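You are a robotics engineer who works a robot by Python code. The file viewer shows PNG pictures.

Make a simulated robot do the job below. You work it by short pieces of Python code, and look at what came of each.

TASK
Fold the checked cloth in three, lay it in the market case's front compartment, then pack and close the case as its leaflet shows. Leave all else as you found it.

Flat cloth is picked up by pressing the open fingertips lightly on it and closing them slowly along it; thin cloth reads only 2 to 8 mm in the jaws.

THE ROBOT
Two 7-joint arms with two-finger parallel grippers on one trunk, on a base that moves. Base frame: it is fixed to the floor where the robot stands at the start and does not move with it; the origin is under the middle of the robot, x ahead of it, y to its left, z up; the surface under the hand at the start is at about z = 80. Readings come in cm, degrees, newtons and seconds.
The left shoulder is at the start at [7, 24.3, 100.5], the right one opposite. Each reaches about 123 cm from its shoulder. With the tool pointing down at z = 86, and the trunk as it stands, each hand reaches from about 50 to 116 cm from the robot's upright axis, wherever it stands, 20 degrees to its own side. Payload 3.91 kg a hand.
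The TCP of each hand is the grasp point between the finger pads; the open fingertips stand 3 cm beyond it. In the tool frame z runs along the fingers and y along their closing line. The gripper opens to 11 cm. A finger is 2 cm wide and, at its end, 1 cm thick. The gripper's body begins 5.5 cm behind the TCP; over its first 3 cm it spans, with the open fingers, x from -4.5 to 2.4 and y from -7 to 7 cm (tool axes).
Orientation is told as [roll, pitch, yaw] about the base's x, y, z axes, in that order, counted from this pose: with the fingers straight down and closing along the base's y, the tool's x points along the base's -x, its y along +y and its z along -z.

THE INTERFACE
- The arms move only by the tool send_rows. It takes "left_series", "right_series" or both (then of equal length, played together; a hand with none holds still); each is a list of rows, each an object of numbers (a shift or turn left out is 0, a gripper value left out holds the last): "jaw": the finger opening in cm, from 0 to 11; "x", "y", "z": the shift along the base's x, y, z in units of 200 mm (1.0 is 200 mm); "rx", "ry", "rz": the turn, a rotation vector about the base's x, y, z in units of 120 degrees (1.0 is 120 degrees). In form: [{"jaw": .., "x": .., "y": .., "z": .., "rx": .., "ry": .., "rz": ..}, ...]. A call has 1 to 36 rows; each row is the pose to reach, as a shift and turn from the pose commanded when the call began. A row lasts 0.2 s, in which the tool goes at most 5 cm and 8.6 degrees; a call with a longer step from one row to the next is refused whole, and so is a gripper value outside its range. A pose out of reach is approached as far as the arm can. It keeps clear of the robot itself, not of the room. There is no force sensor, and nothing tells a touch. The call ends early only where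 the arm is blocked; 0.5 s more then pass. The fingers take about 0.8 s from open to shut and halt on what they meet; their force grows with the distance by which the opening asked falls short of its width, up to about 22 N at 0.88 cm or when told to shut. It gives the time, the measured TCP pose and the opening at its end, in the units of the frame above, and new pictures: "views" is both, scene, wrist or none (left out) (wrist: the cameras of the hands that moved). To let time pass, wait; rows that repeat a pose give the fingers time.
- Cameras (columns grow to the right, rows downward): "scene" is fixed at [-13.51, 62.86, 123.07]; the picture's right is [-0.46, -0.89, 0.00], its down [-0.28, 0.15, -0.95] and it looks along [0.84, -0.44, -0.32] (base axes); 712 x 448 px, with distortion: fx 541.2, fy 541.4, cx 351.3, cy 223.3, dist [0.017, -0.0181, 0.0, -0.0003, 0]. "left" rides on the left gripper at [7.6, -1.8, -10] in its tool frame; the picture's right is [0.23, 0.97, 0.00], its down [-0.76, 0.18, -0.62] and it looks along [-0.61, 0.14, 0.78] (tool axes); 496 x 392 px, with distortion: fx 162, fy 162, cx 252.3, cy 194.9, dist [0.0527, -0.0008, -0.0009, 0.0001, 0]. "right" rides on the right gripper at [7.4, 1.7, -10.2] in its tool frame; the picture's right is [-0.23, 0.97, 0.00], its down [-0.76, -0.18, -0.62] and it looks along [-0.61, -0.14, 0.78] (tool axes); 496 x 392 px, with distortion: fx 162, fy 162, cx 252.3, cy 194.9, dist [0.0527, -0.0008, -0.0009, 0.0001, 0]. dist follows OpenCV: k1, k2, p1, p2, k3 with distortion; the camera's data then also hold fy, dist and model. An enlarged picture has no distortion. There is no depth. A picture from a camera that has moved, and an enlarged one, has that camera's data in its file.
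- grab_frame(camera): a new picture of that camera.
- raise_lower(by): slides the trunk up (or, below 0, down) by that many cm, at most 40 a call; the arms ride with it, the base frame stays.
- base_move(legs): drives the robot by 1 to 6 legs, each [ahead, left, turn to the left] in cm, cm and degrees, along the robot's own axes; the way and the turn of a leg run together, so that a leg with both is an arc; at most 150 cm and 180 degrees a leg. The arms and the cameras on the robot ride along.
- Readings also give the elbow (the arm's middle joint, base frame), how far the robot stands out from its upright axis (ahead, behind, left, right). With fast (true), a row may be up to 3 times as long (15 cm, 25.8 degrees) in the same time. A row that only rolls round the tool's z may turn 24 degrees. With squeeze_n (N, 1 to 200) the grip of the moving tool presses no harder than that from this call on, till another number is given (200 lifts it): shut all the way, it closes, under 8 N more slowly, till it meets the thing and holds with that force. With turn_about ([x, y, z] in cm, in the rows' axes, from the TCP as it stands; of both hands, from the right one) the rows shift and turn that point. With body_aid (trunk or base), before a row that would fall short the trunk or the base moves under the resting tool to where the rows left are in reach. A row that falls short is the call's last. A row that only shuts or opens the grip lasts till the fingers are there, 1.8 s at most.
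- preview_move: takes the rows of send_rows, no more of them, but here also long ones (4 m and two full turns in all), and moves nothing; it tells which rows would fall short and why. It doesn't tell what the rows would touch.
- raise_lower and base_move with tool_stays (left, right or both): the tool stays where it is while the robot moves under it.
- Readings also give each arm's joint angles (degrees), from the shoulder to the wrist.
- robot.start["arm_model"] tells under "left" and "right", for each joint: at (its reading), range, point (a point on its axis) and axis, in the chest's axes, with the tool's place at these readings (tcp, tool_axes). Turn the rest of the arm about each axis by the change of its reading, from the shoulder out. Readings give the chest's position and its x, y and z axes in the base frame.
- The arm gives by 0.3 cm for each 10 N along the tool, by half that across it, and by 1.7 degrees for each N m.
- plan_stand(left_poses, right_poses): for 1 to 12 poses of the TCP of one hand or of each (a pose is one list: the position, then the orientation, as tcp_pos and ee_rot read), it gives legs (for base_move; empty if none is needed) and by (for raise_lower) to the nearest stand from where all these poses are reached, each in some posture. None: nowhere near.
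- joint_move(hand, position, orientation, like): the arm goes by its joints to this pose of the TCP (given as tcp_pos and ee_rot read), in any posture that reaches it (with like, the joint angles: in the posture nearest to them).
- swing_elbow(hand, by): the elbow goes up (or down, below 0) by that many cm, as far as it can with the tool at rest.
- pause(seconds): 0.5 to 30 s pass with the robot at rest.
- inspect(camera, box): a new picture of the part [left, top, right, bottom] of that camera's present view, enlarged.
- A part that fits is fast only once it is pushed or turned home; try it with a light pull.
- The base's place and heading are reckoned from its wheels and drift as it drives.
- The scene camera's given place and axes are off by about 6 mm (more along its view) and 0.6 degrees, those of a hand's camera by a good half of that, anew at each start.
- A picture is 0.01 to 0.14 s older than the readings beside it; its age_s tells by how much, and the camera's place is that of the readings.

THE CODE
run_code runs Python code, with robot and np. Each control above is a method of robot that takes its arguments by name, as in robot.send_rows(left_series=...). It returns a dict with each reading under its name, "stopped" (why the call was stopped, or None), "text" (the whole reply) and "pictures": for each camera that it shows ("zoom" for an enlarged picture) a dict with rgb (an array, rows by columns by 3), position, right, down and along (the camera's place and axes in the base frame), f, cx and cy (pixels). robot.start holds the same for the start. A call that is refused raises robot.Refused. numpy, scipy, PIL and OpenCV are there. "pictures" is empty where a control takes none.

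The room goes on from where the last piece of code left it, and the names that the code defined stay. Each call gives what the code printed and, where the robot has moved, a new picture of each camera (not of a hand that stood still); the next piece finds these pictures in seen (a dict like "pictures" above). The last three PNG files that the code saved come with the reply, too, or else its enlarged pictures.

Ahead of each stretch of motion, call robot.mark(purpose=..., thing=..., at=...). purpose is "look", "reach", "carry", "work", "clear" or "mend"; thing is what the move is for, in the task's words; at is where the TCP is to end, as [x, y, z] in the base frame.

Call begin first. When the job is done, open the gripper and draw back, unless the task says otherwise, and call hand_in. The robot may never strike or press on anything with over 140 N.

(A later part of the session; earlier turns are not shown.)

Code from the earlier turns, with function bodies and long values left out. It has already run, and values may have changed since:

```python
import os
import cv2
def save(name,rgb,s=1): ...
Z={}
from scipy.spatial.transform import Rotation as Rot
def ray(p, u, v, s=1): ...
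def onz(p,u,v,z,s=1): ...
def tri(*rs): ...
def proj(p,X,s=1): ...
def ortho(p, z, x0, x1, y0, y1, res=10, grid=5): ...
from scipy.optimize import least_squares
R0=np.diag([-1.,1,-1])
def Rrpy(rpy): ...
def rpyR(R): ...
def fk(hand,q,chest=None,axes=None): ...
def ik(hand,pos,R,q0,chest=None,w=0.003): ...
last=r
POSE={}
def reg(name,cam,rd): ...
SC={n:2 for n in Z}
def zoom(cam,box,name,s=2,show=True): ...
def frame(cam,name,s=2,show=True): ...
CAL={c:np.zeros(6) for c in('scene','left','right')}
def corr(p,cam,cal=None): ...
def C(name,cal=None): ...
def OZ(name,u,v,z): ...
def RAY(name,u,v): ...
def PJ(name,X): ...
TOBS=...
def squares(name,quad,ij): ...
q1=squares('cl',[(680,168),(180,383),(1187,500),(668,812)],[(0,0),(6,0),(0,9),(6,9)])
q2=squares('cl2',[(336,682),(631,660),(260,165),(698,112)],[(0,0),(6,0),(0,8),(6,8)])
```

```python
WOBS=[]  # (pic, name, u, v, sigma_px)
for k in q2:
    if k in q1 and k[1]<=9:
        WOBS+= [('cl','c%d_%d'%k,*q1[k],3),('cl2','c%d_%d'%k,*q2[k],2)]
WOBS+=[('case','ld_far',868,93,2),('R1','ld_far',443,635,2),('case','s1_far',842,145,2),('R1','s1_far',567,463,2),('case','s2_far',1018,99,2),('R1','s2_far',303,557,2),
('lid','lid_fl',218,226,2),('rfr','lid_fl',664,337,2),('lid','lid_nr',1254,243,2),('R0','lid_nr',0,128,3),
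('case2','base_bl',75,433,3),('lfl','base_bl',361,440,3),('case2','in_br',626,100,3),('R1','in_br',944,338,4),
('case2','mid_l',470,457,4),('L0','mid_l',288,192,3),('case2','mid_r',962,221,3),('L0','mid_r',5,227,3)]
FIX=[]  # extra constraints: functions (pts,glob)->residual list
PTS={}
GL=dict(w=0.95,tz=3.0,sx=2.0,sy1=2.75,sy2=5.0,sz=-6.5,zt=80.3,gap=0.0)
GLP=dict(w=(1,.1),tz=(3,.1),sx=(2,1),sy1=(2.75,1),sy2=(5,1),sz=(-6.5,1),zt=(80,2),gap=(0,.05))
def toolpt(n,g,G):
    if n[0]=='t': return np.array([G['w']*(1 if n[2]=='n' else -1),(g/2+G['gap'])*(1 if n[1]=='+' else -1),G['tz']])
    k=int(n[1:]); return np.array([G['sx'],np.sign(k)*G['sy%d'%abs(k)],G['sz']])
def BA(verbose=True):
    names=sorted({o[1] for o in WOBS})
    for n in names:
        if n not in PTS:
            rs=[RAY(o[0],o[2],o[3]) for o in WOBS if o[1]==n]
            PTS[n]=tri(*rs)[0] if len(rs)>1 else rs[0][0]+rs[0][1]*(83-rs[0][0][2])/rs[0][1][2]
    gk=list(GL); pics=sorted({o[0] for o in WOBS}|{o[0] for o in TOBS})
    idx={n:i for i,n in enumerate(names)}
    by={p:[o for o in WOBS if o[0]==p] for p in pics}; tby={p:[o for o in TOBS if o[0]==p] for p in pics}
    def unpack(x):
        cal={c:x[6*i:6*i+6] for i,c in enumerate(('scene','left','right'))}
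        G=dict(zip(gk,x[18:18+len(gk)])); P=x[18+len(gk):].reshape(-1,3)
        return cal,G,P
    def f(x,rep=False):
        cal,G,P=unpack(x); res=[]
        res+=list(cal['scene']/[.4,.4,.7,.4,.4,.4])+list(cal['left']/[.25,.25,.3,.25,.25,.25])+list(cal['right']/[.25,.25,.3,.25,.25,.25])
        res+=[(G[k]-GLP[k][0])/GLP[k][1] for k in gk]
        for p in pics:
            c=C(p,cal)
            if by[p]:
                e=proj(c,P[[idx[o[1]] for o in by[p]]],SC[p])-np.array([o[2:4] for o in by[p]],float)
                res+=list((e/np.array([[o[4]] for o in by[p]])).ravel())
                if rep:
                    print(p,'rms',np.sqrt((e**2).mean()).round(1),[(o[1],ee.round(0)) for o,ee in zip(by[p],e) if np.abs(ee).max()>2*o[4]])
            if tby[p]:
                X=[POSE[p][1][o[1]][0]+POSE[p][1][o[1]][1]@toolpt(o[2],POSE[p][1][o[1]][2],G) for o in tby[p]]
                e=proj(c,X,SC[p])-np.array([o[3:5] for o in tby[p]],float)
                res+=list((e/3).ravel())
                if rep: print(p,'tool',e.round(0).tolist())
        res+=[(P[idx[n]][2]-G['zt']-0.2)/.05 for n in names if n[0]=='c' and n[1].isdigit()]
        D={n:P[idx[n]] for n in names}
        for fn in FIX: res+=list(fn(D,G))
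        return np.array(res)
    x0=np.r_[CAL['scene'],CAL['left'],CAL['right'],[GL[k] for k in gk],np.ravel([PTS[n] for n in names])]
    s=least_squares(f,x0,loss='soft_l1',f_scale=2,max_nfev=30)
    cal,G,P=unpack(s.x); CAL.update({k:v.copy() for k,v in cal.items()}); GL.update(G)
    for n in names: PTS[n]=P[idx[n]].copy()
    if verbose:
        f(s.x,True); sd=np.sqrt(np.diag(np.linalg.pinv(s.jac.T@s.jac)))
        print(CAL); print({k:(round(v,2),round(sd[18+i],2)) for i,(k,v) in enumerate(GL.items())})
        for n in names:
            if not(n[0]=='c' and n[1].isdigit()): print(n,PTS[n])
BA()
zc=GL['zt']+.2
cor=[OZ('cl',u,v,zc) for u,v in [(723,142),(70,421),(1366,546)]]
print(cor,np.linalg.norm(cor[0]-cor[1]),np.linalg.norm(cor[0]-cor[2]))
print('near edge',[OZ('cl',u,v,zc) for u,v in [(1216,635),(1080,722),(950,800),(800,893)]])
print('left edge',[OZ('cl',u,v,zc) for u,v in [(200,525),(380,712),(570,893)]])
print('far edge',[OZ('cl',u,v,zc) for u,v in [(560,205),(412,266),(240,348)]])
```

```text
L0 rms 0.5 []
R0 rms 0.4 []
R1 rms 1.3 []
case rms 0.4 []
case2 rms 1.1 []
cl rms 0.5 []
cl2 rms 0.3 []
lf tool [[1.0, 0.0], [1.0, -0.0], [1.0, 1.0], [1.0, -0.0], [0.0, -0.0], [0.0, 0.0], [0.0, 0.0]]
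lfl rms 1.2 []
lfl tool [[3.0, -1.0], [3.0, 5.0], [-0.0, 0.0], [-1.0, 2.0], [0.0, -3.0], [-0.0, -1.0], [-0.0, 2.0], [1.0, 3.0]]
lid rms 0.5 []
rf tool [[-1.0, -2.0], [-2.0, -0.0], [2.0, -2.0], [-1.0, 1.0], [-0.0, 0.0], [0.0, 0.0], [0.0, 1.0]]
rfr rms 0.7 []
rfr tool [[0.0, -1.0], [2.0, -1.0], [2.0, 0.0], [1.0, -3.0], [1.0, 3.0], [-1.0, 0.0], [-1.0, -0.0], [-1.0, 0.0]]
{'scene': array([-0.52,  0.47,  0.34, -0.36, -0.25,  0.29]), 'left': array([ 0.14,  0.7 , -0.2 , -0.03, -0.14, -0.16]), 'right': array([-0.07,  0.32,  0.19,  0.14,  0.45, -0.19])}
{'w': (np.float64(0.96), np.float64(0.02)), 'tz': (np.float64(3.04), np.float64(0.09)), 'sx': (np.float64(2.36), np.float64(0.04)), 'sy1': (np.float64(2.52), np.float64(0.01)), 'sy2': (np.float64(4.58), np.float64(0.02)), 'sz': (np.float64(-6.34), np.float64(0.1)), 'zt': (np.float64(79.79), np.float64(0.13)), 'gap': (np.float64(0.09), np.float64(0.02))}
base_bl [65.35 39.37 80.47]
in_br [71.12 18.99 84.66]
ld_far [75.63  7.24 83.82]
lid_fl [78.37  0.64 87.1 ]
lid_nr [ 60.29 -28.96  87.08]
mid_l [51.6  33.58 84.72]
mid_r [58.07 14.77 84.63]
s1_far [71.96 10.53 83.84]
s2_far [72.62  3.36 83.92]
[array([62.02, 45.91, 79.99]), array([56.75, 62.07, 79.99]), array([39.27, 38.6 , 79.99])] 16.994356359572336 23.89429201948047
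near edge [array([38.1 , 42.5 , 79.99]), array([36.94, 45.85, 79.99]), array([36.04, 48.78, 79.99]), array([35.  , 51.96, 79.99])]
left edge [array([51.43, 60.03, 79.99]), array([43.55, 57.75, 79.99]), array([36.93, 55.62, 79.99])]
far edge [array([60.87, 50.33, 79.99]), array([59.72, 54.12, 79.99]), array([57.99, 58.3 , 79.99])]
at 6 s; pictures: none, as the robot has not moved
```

```python
from scipy.interpolate import CubicHermiteSpline, PchipInterpolator
import time
def st2pose(s):
    R=Rot.from_rotvec(np.radians([s[4],s[5],0])).as_matrix()@Rot.from_euler('z',s[3],degrees=True).as_matrix()@R0
    return np.array(s[:3])-3*R[:,2],R
def pose2st(p,R,jaw,yaw0=0):
    z=R[:,2]; ax=np.cross([0,0,-1.],z); s=np.linalg.norm(ax); rv=ax/s*np.arctan2(s,-z[2]) if s>1e-9 else np.zeros(3)
    Y=Rot.from_rotvec(-rv).as_matrix()@R@R0.T; yaw=np.degrees(np.arctan2(Y[1,0],Y[0,0])); yaw=yaw0+(yaw-yaw0+180)%360-180
    return np.r_[p+3*z,yaw,np.degrees(rv[:2]),jaw]
def meas(h,rd=None):
    rd=rd or last
    return pose2st(np.array(rd[h+'_tcp_pos']),Rrpy(rd[h+'_ee_rot']),rd[h+'_finger_gap'],CMD[h][3] if h in CMD else 0)
CMD={}
for h in('left','right'):
    CMD[h]=meas(h,robot.start); CMD[h][6]=11
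def W(p=None,yaw=None,tilt=None,jaw=None,n=5,z=None): return dict(p=p,yaw=yaw,tilt=tilt,jaw=jaw,n=n,z=z)
def states(h,wps):
    S=[CMD[h].copy()];T=[0]
    for w in wps:
        s=S[-1].copy()
        if w['p'] is not None: s[:len(w['p'])]=w['p']
        if w['z'] is not None: s[2]=w['z']
        if w['yaw'] is not None: s[3]=w['yaw']
        if w['tilt'] is not None: s[4:6]=w['tilt'][:2]
        if w['jaw'] is not None: s[6]=w['jaw']
        S.append(s);T.append(T[-1]+w['n'])
    S=np.array(S);T=np.array(T,float)
    d=PchipInterpolator(T,S).derivative()(T); d[0]*=0.3;d[-1]*=0.2
    return CubicHermiteSpline(T,S,d)(np.arange(1,T[-1]+1))
def torows(h,S,jaw=True):
    p0,Rc=st2pose(CMD[h]); rows=[];pp,Rp=p0,Rc;mx=[0,0];prv=np.zeros(3)
    for s in S:
        p,R=st2pose(s); rv=Rot.from_matrix(R@Rc.T).as_rotvec(); a=np.linalg.norm(rv)
        if a>1e-6:
            alt=rv*(1-2*np.pi/a)
            if np.linalg.norm(alt-prv)<np.linalg.norm(rv-prv): rv=alt
        prv=rv; rv=np.degrees(rv)/120; d=(p-p0)/20
        mx=[max(mx[0],np.linalg.norm(p-pp)),max(mx[1],np.degrees(Rot.from_matrix(R@Rp.T).magnitude()))];pp,Rp=p,R
        row=dict(x=float(d[0]),y=float(d[1]),z=float(d[2]),rx=float(rv[0]),ry=float(rv[1]),rz=float(rv[2]))
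        if jaw: row['jaw']=float(np.clip(s[6],0,11))
        rows.append(row)
    return rows,mx
def go(left=None,right=None,preview=False,**kw):
    global last
    SS={h:(states(h,w) if isinstance(w,list) else w) for h,w in(('left',left),('right',right)) if w is not None}
    n=max(len(s) for s in SS.values()); a={}
    for h in SS:
        SS[h]=np.vstack([SS[h]]+[SS[h][-1:]]*(n-len(SS[h])))
        a[h+'_series'],mx=torows(h,SS[h])
        if preview or mx[0]>5 or mx[1]>8.6: print(h,'rows',n,'max step',np.round(mx,1))
    if preview:
        print(robot.preview_move(**a)['text']);return SS
    r=robot.send_rows(**a,**kw); last=r
    for h in SS:
        CMD[h]=SS[h][-1].copy()
        print(h,'cmd',CMD[h],'err',meas(h)-CMD[h],'gap',r[h+'_finger_gap'],'q',r[h+'_joint angles'])
    if r['stopped']: print('STOPPED',r['stopped'],r['text'])
    print('t',r['t'])
    return r
def mark(purpose,thing,tip): robot.mark(purpose=purpose,thing=thing,at=[float(tip[0]),float(tip[1]),float(tip[2])+3])
ang=17.8; cu=np.array([np.cos(np.radians(ang)),np.sin(np.radians(ang)),0]); cv_=np.array([-cu[1],cu[0],0]); N=np.array([36.67,46.69,0])
def CL(t,v,z): return N+t*cu+v*cv_+[0,0,z]
wp=[W(CL(16,0,83.5),yaw=ang-90,tilt=[0,0],jaw=6,n=13)]
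go(left=wp,preview=True)
mark('reach','checked cloth',CL(16,0,79.9))
go(left=wp)
frame('left','l1');zoom('scene',[110,270,345,448],'s1')
```

```text
left rows 13 max step [1.5 7.6]
every row is in reach
left cmd [ 51.9   51.58  83.5  -72.2    0.     0.     6.  ] err [-0.07 -0.03 -0.12 -0.   -0.38  0.19  0.03] gap 6.03 q [28.1, 80.3, -61.7, 116.8, 65.4, -65.1, -32.8]
t 10.3
at 10 s; pictures: scene, left, l1.png, s1.png
```

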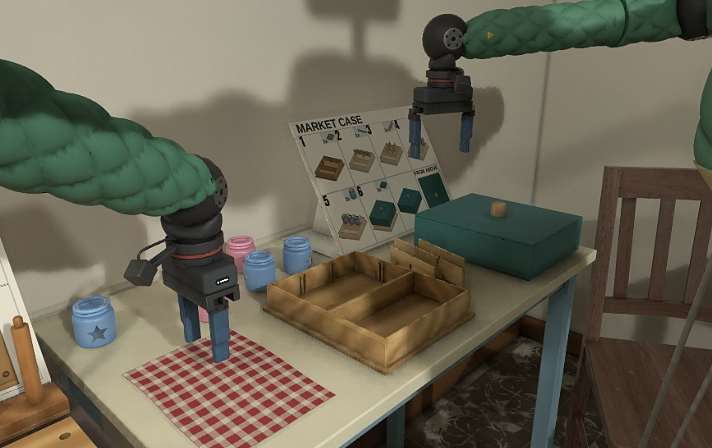

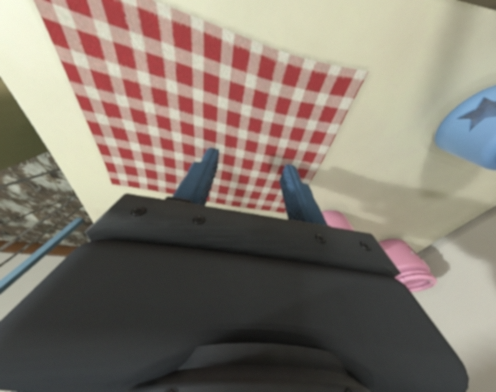

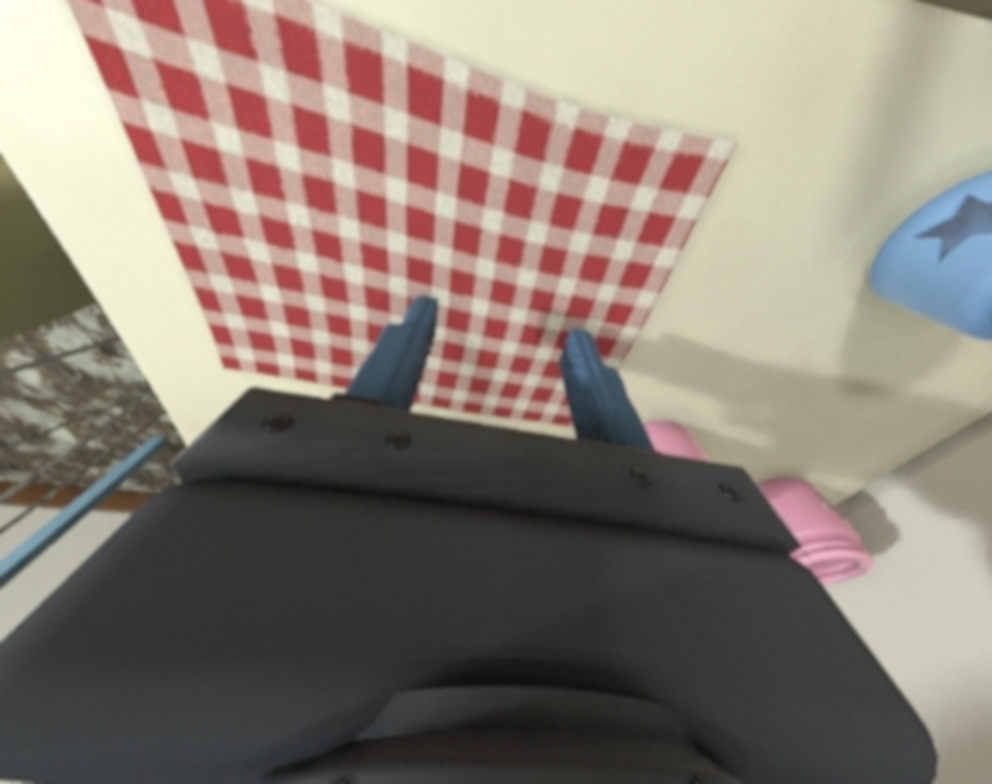

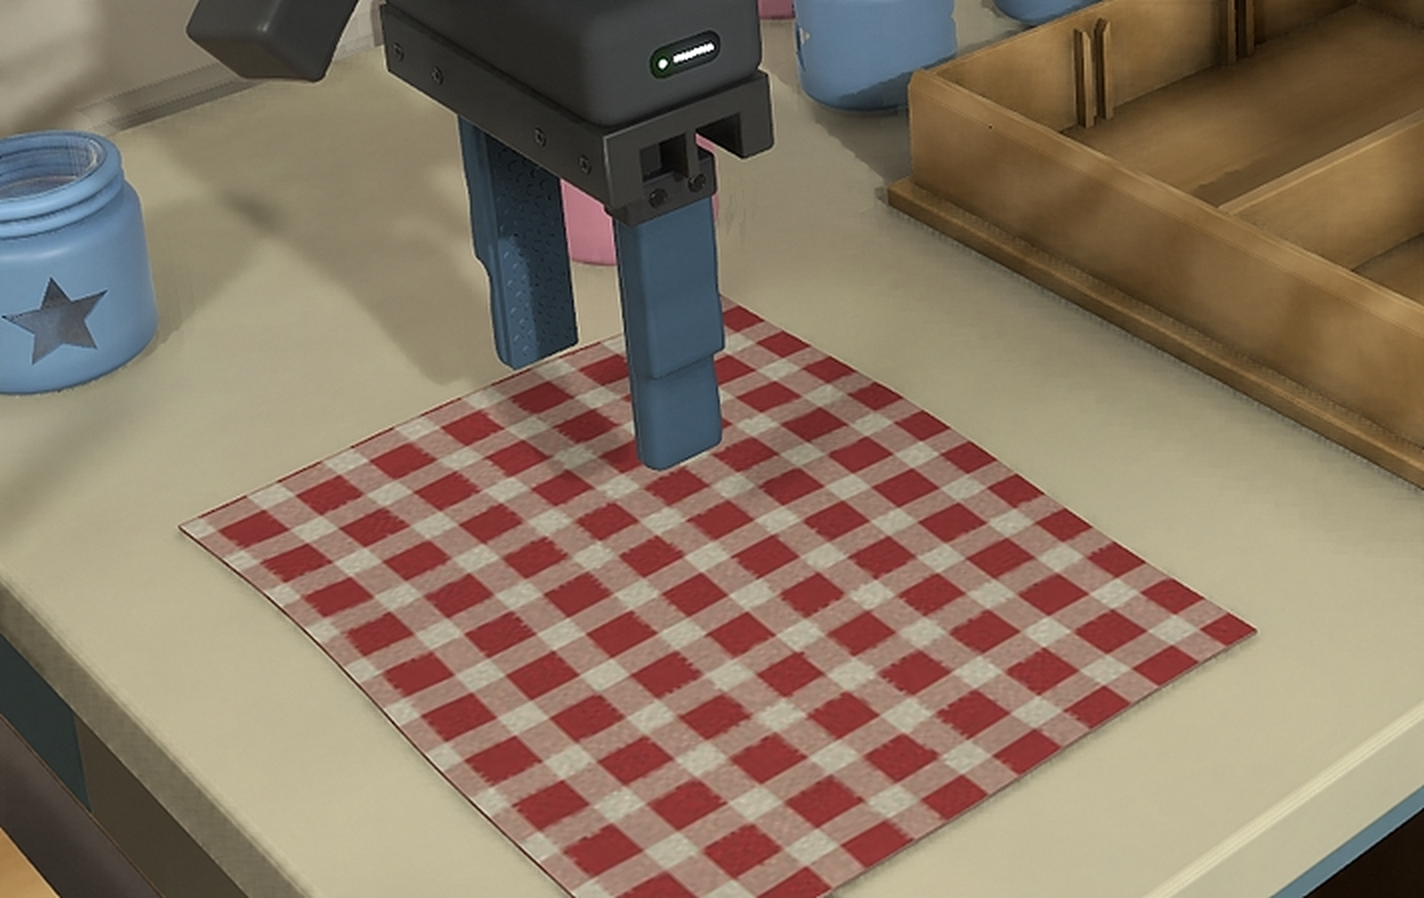

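```python
zoom('left',[60,0,400,215],'l1z',show=False)
ij=[(0,1),(6,1),(0,8),(6,8)]
q3=squares('l1z',PJ('l1z',[PTS['c%d_%d'%k] for k in ij]),ij)
im=cv2.resize(Z['l1z']['rgb'],None,fx=2,fy=2,interpolation=cv2.INTER_CUBIC)
good=[]
for k,v in q3.items():
    n='c%d_%d'%k
    if n in PTS:
        e=v-PJ('l1z',PTS[n])[0]
        if k[0]>=4 or (k[1] in(3,4,8,9) and k[0]>=1): good.append(('l1z',n,*v,2)); print(k,e.round(0),end=' ')
        cv2.circle(im,tuple(int(x) for x in v),3,(0,0,255),-1);cv2.putText(im,'%d,%d'%k,tuple(int(x) for x in v),0,.4,(0,0,0))
save('q.png',im)
WOBS+=good
TOBS+=[('s1','left','t+n',516,368),('s1','left','t+f',578,342),('s1','left','s2',398,52),('s1','left','s1',436,75),('s1','left','s-1',541,137),('s1','left','s-2',585,164)]
BA()
```

```text
(1, 3) [ 0. -3.] (1, 4) [ 0. -3.] (1, 8) [-0. -3.] (1, 9) [-1. -3.] (2, 3) [-1. -4.] (2, 4) [ 2. -5.] (2, 8) [-0. -3.] (3, 3) [-1. -5.] (3, 4) [ 1. -4.] (3, 8) [-0. -4.] (4, 1) [ 1. -4.] (4, 2) [-1. -6.] (4, 3) [ 1. -4.] (4, 4) [ 1. -4.] (4, 5) [ 1. -4.] (4, 6) [ 0. -4.] (4, 7) [ 1. -4.] (4, 8) [-0. -5.] (5, 1) [ 1. -5.] (5, 2) [ 1. -5.] (5, 3) [ 1. -5.] (5, 4) [ 1. -5.] (5, 5) [ 1. -5.] (5, 6) [ 0. -5.] (5, 7) [ 0. -5.] (5, 8) [-1. -5.] (6, 1) [ 2. -6.] (6, 2) [ 2. -6.] (6, 3) [ 1. -6.] (6, 4) [ 1. -6.] (6, 5) [ 1. -6.] (6, 6) [ 0. -6.] (6, 7) [-0. -6.] (6, 8) [-0. -6.] L0 rms 0.4 []
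R0 rms 1.2 []
R1 rms 1.6 []
case rms 0.5 []
case2 rms 1.3 []
cl rms 0.5 []
cl2 rms 0.4 []
l1z rms 0.4 []
lf tool [[4.0, -2.0], [2.0, -2.0], [3.0, 0.0], [2.0, -0.0], [1.0, 0.0], [-0.0, 0.0], [-1.0, 0.0]]
lfl rms 1.4 []
lfl tool [[3.0, -3.0], [2.0, 4.0], [-2.0, 0.0], [-2.0, 2.0], [-0.0, -4.0], [0.0, -2.0], [1.0, 2.0], [1.0, 3.0]]
lid rms 0.7 []
rf tool [[-1.0, -1.0], [-1.0, 0.0], [4.0, -1.0], [-3.0, 0.0], [-2.0, 0.0], [-0.0, -0.0], [0.0, -0.0]]
rfr rms 0.9 []
rfr tool [[0.0, -1.0], [1.0, -2.0], [1.0, -0.0], [0.0, -4.0], [1.0, 3.0], [-1.0, 0.0], [-1.0, -0.0], [-1.0, 0.0]]
s1 tool [[0.0, 2.0], [1.0, 1.0], [2.0, 1.0], [2.0, 2.0], [-2.0, 2.0], [-1.0, 2.0]]
{'scene': array([-0.1 ,  0.34, -0.17, -0.46, -0.5 ,  0.24]), 'left': array([ 0.1 ,  0.74, -0.24,  0.06,  0.08, -0.24]), 'right': array([-0.06,  0.35,  0.14,  0.23,  0.47, -0.21])}
{'w': (np.float64(0.96), np.float64(0.02)), 'tz': (np.float64(3.06), np.float64(0.1)), 'sx': (np.float64(2.34), np.float64(0.03)), 'sy1': (np.float64(2.53), np.float64(0.01)), 'sy2': (np.float64(4.6), np.float64(0.02)), 'sz': (np.float64(-6.37), np.float64(0.1)), 'zt': (np.float64(79.59), np.float64(0.1)), 'gap': (np.float64(0.11), np.float64(0.02))}
base_bl [65.47 39.41 80.26]
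in_br [71.07 19.06 84.6 ]
ld_far [75.62  7.29 83.74]
lid_fl [78.39  0.67 87.02]
lid_nr [ 60.23 -28.97  87.06]
mid_l [51.66 33.51 84.54]
mid_r [58.25 14.58 84.43]
s1_far [71.92 10.59 83.77]
s2_far [72.59  3.39 83.85]
at 10 s; pictures: q.png
```

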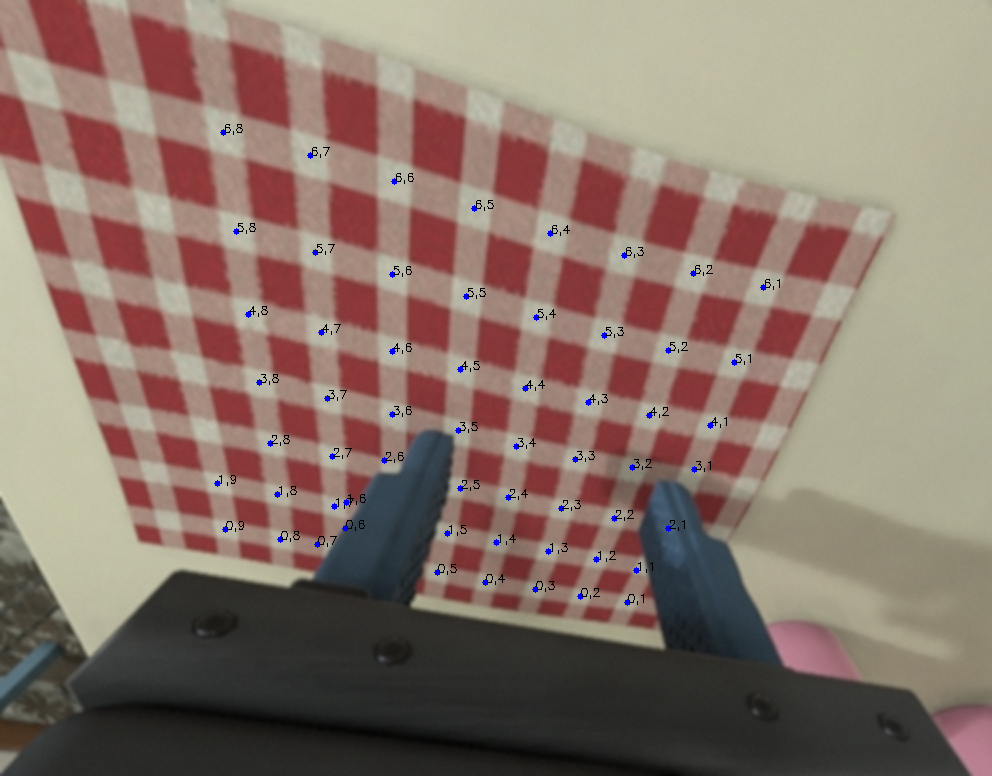

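```python
go(left=[W(CL(16.05,0,80.4),tilt=[0.3,-0.15],n=4),W(z=79.75,n=3)])
zoom('scene',[150,300,290,400],'s1')
```

```text
left cmd [ 51.95  51.6   79.75 -72.2    0.3   -0.15   6.  ] err [-0.05 -0.08  0.49 -0.1  -0.2   0.18  0.03] gap 6.03 q [26.7, 78.1, -62.6, 114.2, 62.8, -63.6, -32.7]
t 12.0
at 12 s; pictures: scene, left, s1.png
```

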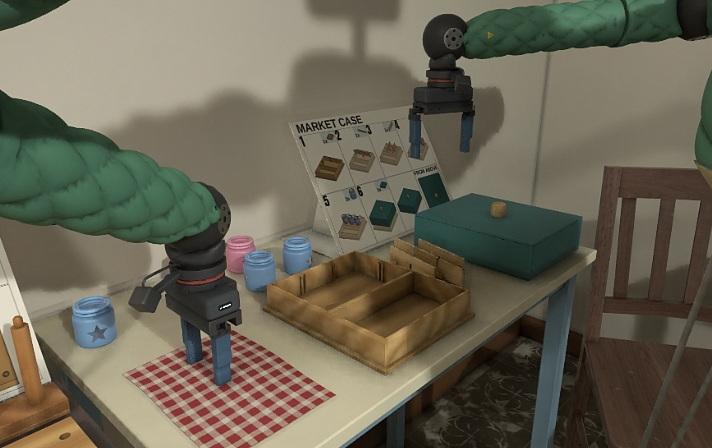

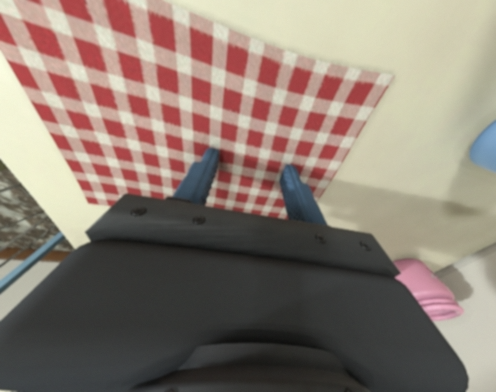

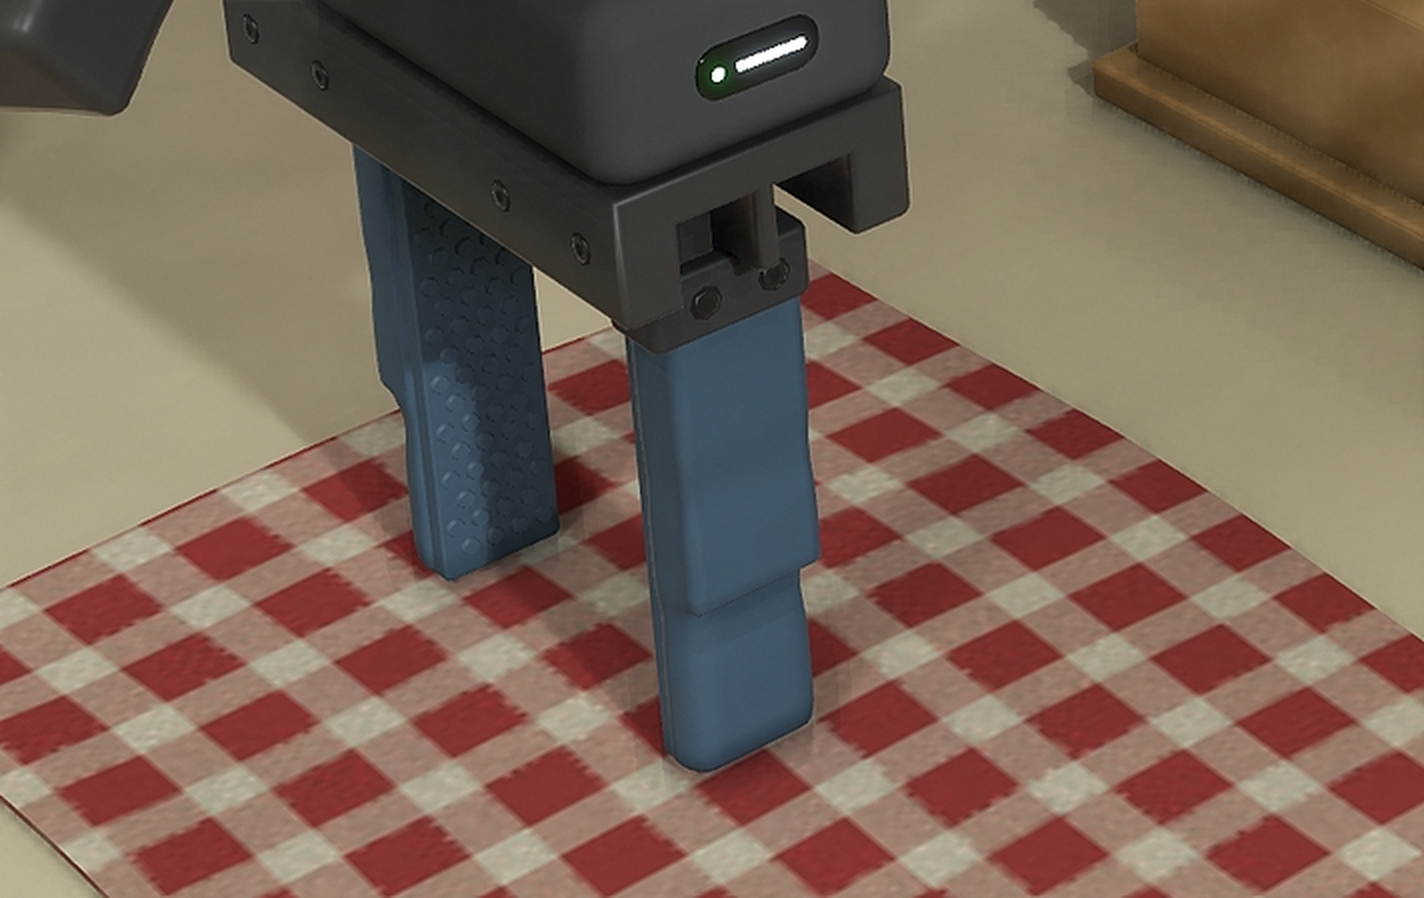

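```python
mark('work','checked cloth',CL(16,0,80.2))
go(left=[W(z=80.15,n=2),W(jaw=0,n=12),W(n=2)])
zoom('scene',[110,290,345,448],'s1');frame('left','l1')
```

```text
left cmd [ 51.95  51.6   80.15 -72.2    0.3   -0.15   0.  ] err [ 0.03 -0.11 -0.01 -0.1  -0.33 -0.07  0.01] gap 0.01 q [26.6, 78.2, -62.5, 114.4, 62.9, -63.3, -32.7]
t 17.0
at 17 s; pictures: scene, left, s1.png, l1.png
```

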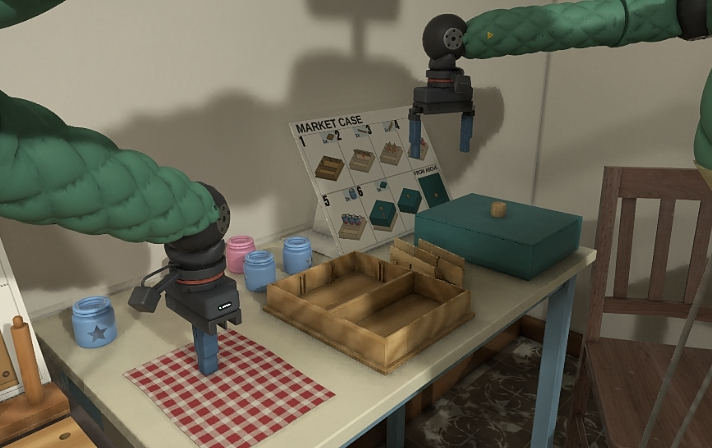

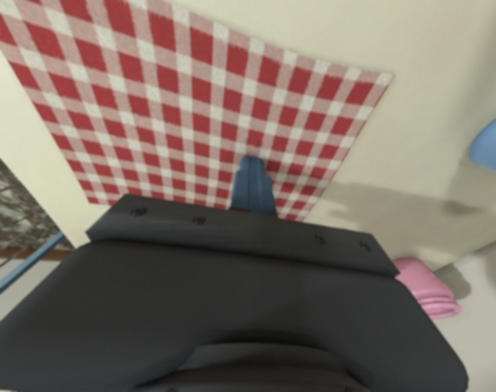

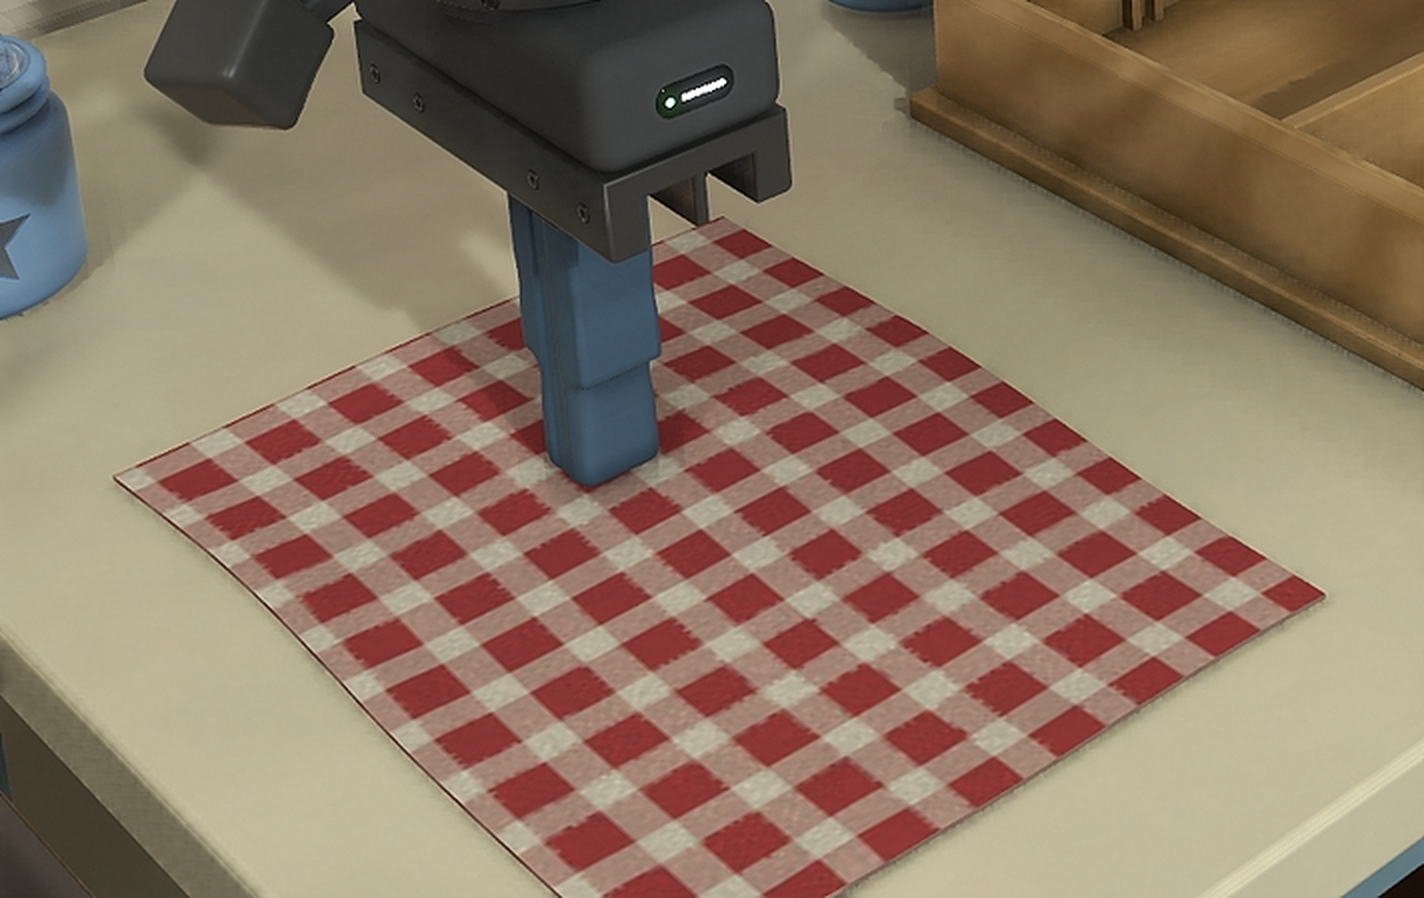

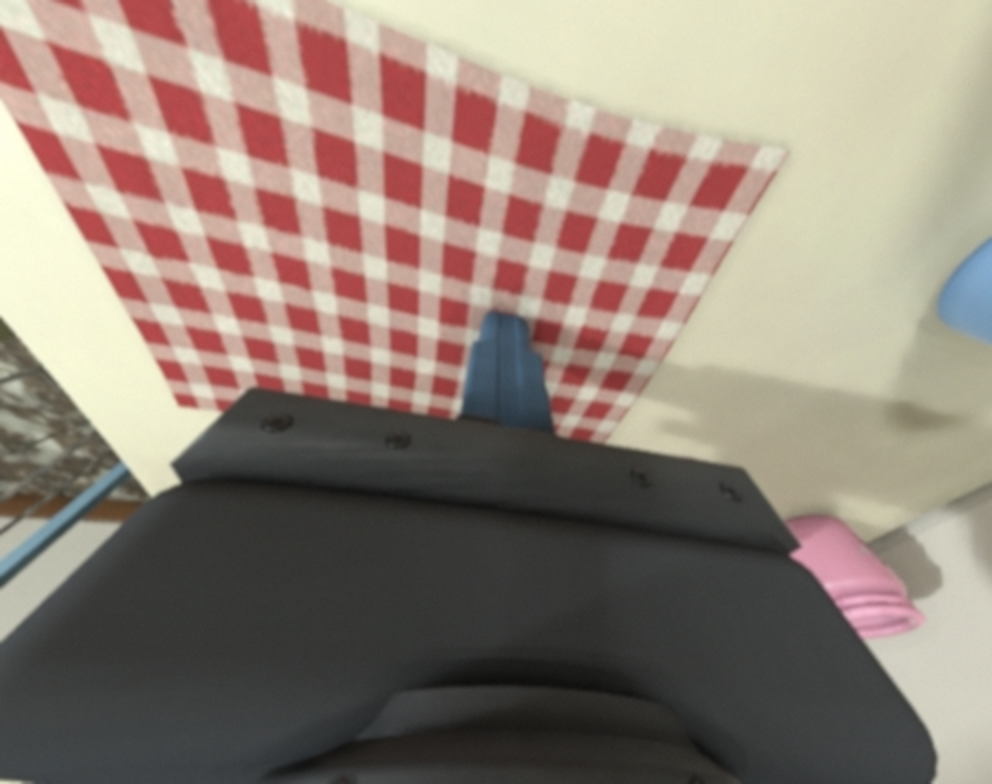

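```python
print(sorted(os.listdir('.')))
zoom('left',[60,0,400,215],'l2z',show=False)
ij=[(2,3),(6,1),(2,8),(6,8)]
q4=squares('l2z',PJ('l2z',[PTS['c%d_%d'%k] for k in ij]),ij)
ks=[k for k in q4 if 'c%d_%d'%k in PTS and (k[0]>=4 or (k[0]>=2 and k[1]>=6))]
def fitshift(name,q,ks):
    def f(d): return (PJ(name,[PTS['c%d_%d'%k]-d for k in ks])-np.array([q[k] for k in ks])).ravel()
    s=least_squares(f,np.zeros(3)); return s.x,s.fun.std()
print(fitshift('l2z',q4,ks))
print(last['text'])
zoom('scene',[185,345,235,385],'s1')
```

```text
['.link', '.mark', '.new', '.shown', 'L0.png', 'R0.png', 'R1.png', 'a.png', 'b.png', 'c.png', 'case.png', 'case2.png', 'cl.png', 'cl2.png', 'jars.png', 'l1.png', 'lf.png', 'lfl.png', 'lid.png', 'now.json', 'o1.png', 'o2.png', 'o3.png', 'pics', 'printed.txt', 'q.png', 'qcl.png', 'qcl2.png', 'rf.png', 'rfr.png', 's1.png']
(array([-0.11,  0.23, -0.06]), np.float64(0.6424090934736498))
t: 17.0
left_tcp_pos: [51.97, 51.49, 83.14]
left_ee_rot: [0.2, -0.1, -72.3]
left_finger_gap: 0.01
left_joint angles: [26.6, 78.2, -62.5, 114.4, 62.9, -63.3, -32.7]
left_elbow: [14.91, 76.46, 126.63]
right_tcp_pos: [73.89, -2.0, 103.62]
right_ee_rot: [0.0, 0.1, -0.1]
right_finger_gap: 10.99
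right_joint angles: [77.8, 30.6, -90.9, 102.2, -102.2, 85.1, -107.8]
right_elbow: [54.47, -48.32, 128.22]
left joints allow a turn about the tool's z of: [140.0, -210.0]
trunk travel left (down, up): [-83.0, 11.0]
robot x, y, heading: [0.24, -0.32, -0.2]
stands out: [79.4, 27.0, 85.7, 55.8]
chest position: [1.12, 0.41, 138.4]
chest axes: [[1.0, 0.0, -0.0081], [0.0, 1.0, -0.0031], [0.0081, 0.0031, 1.0]]
at 17 s; pictures: s1.png
```

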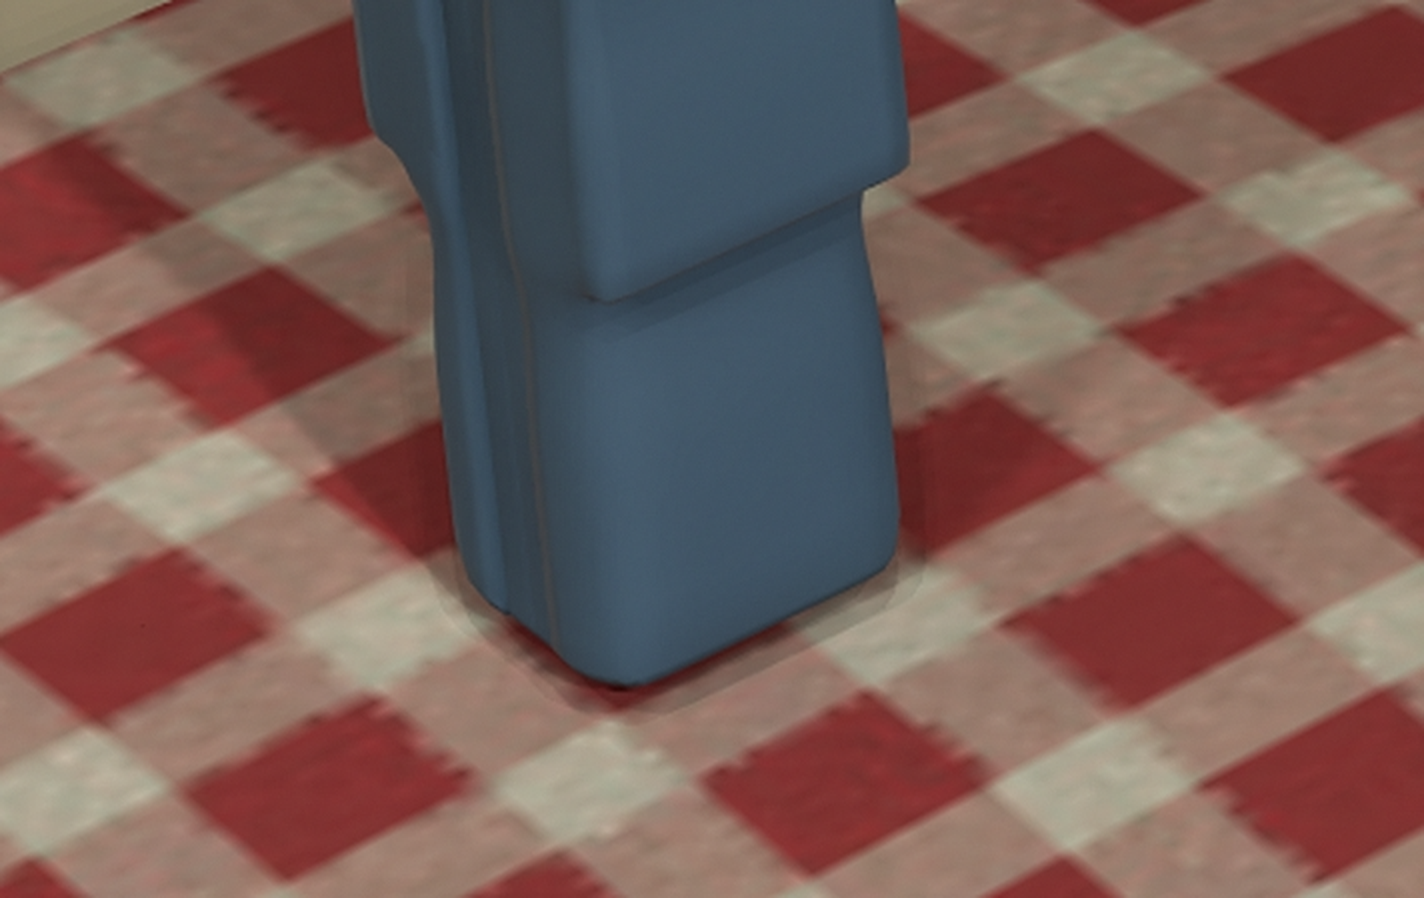

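```python
mark('mend','checked cloth',CL(16,0,80.2))
go(left=[W(z=80.9,jaw=0.3,n=2),W(z=81,jaw=6,n=3),W(z=79.88,n=4),W(n=1),W(jaw=0,n=14),W(n=2)])
zoom('scene',[110,290,345,448],'s1');frame('left','l1')
```

```text
left cmd [ 51.95  51.6   79.88 -72.2    0.3   -0.15   0.  ] err [-0.07 -0.08  0.37 -0.2  -0.21 -0.14  0.6 ] gap 0.6 q [27.8, 78.3, -64.0, 114.3, 62.7, -62.9, -32.4]
t 34.7
at 35 s; pictures: scene, left, s1.png, l1.png
```

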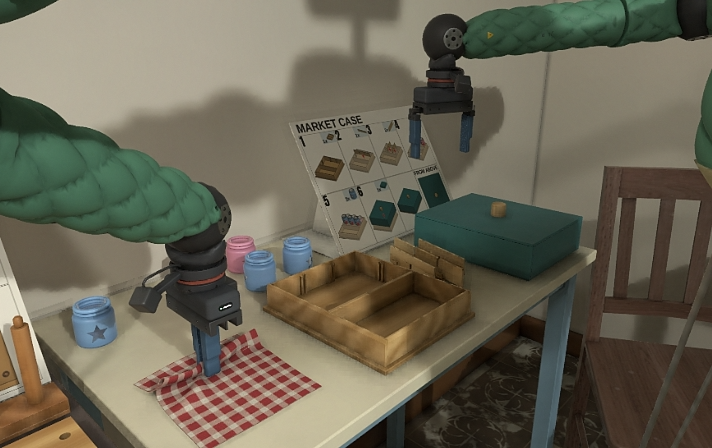

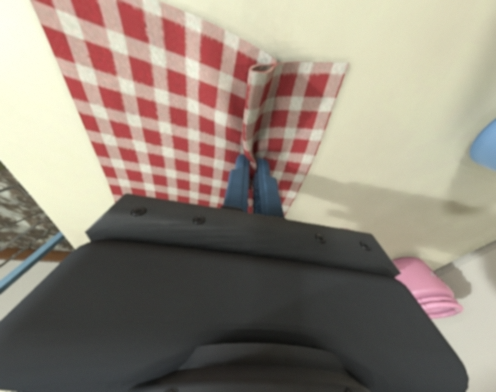

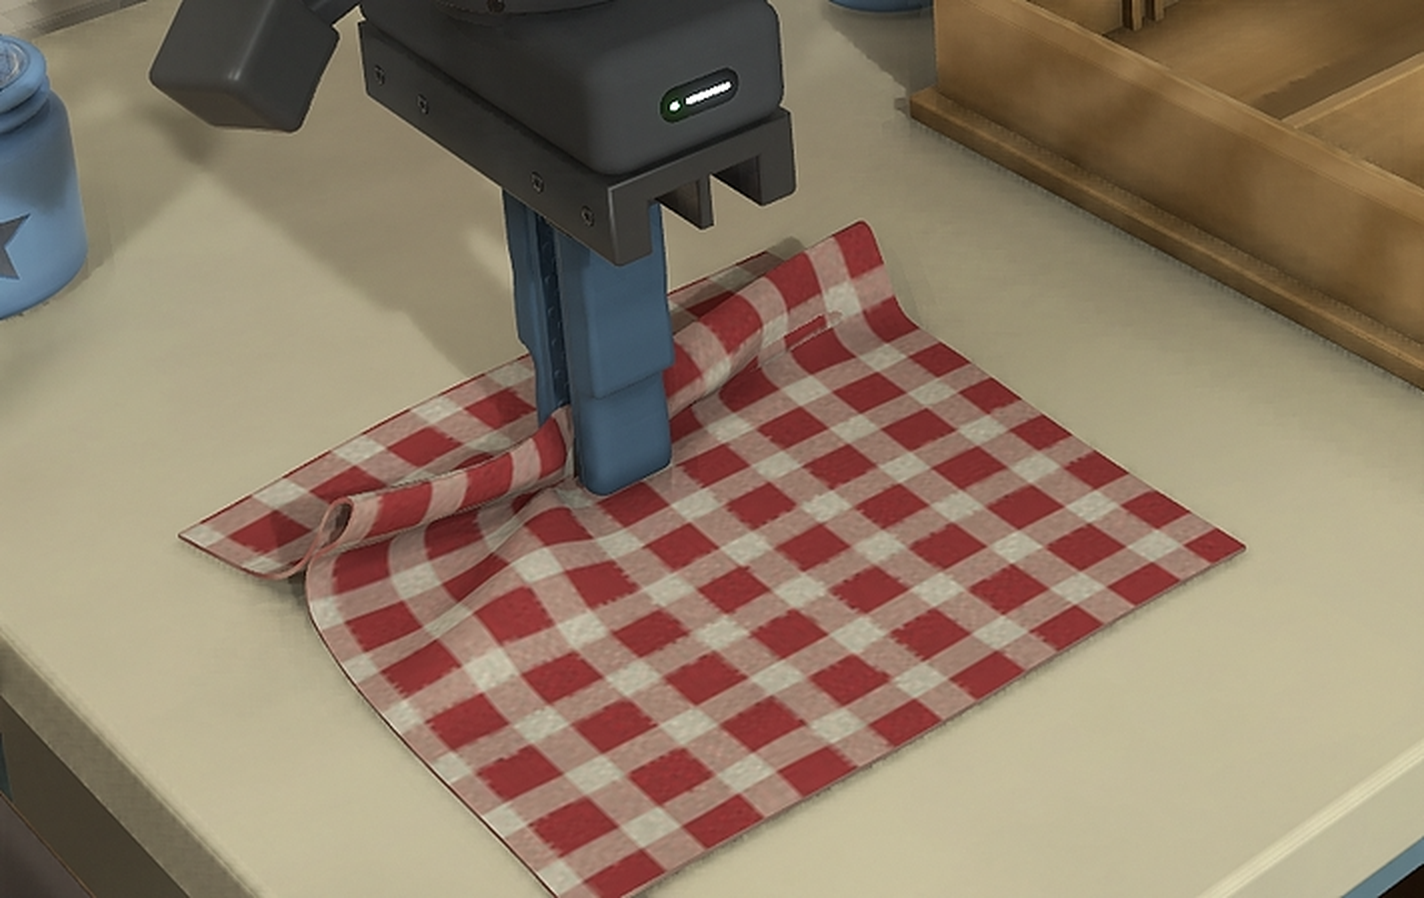

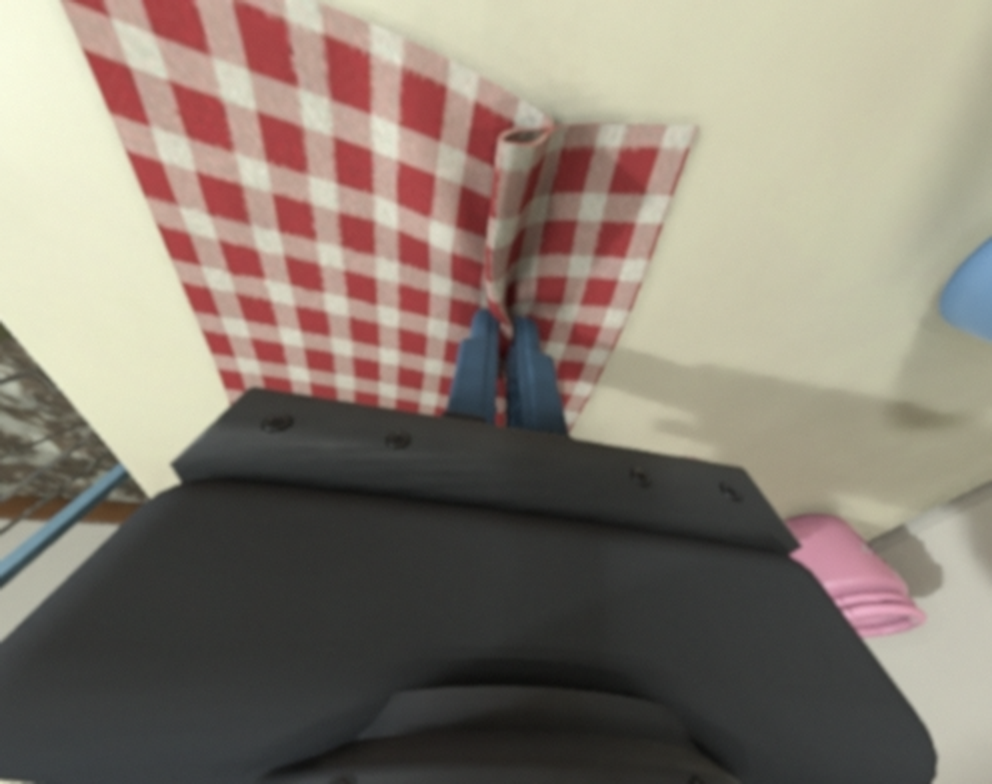

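```python
def toCL(X): d=np.array(X)-N; return np.array([d@cu,d@cv_,X[2]])
for nm,(u,v) in dict(nr=(1245,548),n1=(940,715),n2=(640,890),fl=(179,538),f1=(440,395),f2=(775,253)).items(): print(nm,toCL(OZ('s1',u,v,79.85)))
for nm,(u,v) in dict(fl=(697,127),f=(640,270),n=(70,0),n2=(225,388)).items(): print(nm,toCL(OZ('l1',u,v,79.85)))
X,e=tri(RAY('s1',345,497),RAY('l1',505,135));print('ridge left top',toCL(X),e)
print('tip',toCL(meas('left')[:3]))
zoom('scene',[135,320,265,410],'s2');zoom('left',[190,40,330,190],'l2')
```

```text
nr [ 2.46 -8.46 79.85]
n1 [ 2.74 -0.03 79.85]
n2 [ 2.72  7.24 79.85]
fl [20.36  8.59 79.85]
f1 [21.47  1.41 79.85]
f2 [21.28 -8.34 79.85]
fl [20.53  8.4  79.85]
f [21.    3.93 79.85]
n [ 2.88  6.53 79.85]
n2 [ 2.58 -6.8  79.85]
ridge left top [14.48  7.   83.05] [0.04, 0.04]
tip [15.96 -0.06 80.25]
at 35 s; pictures: s2.png, l2.png
```

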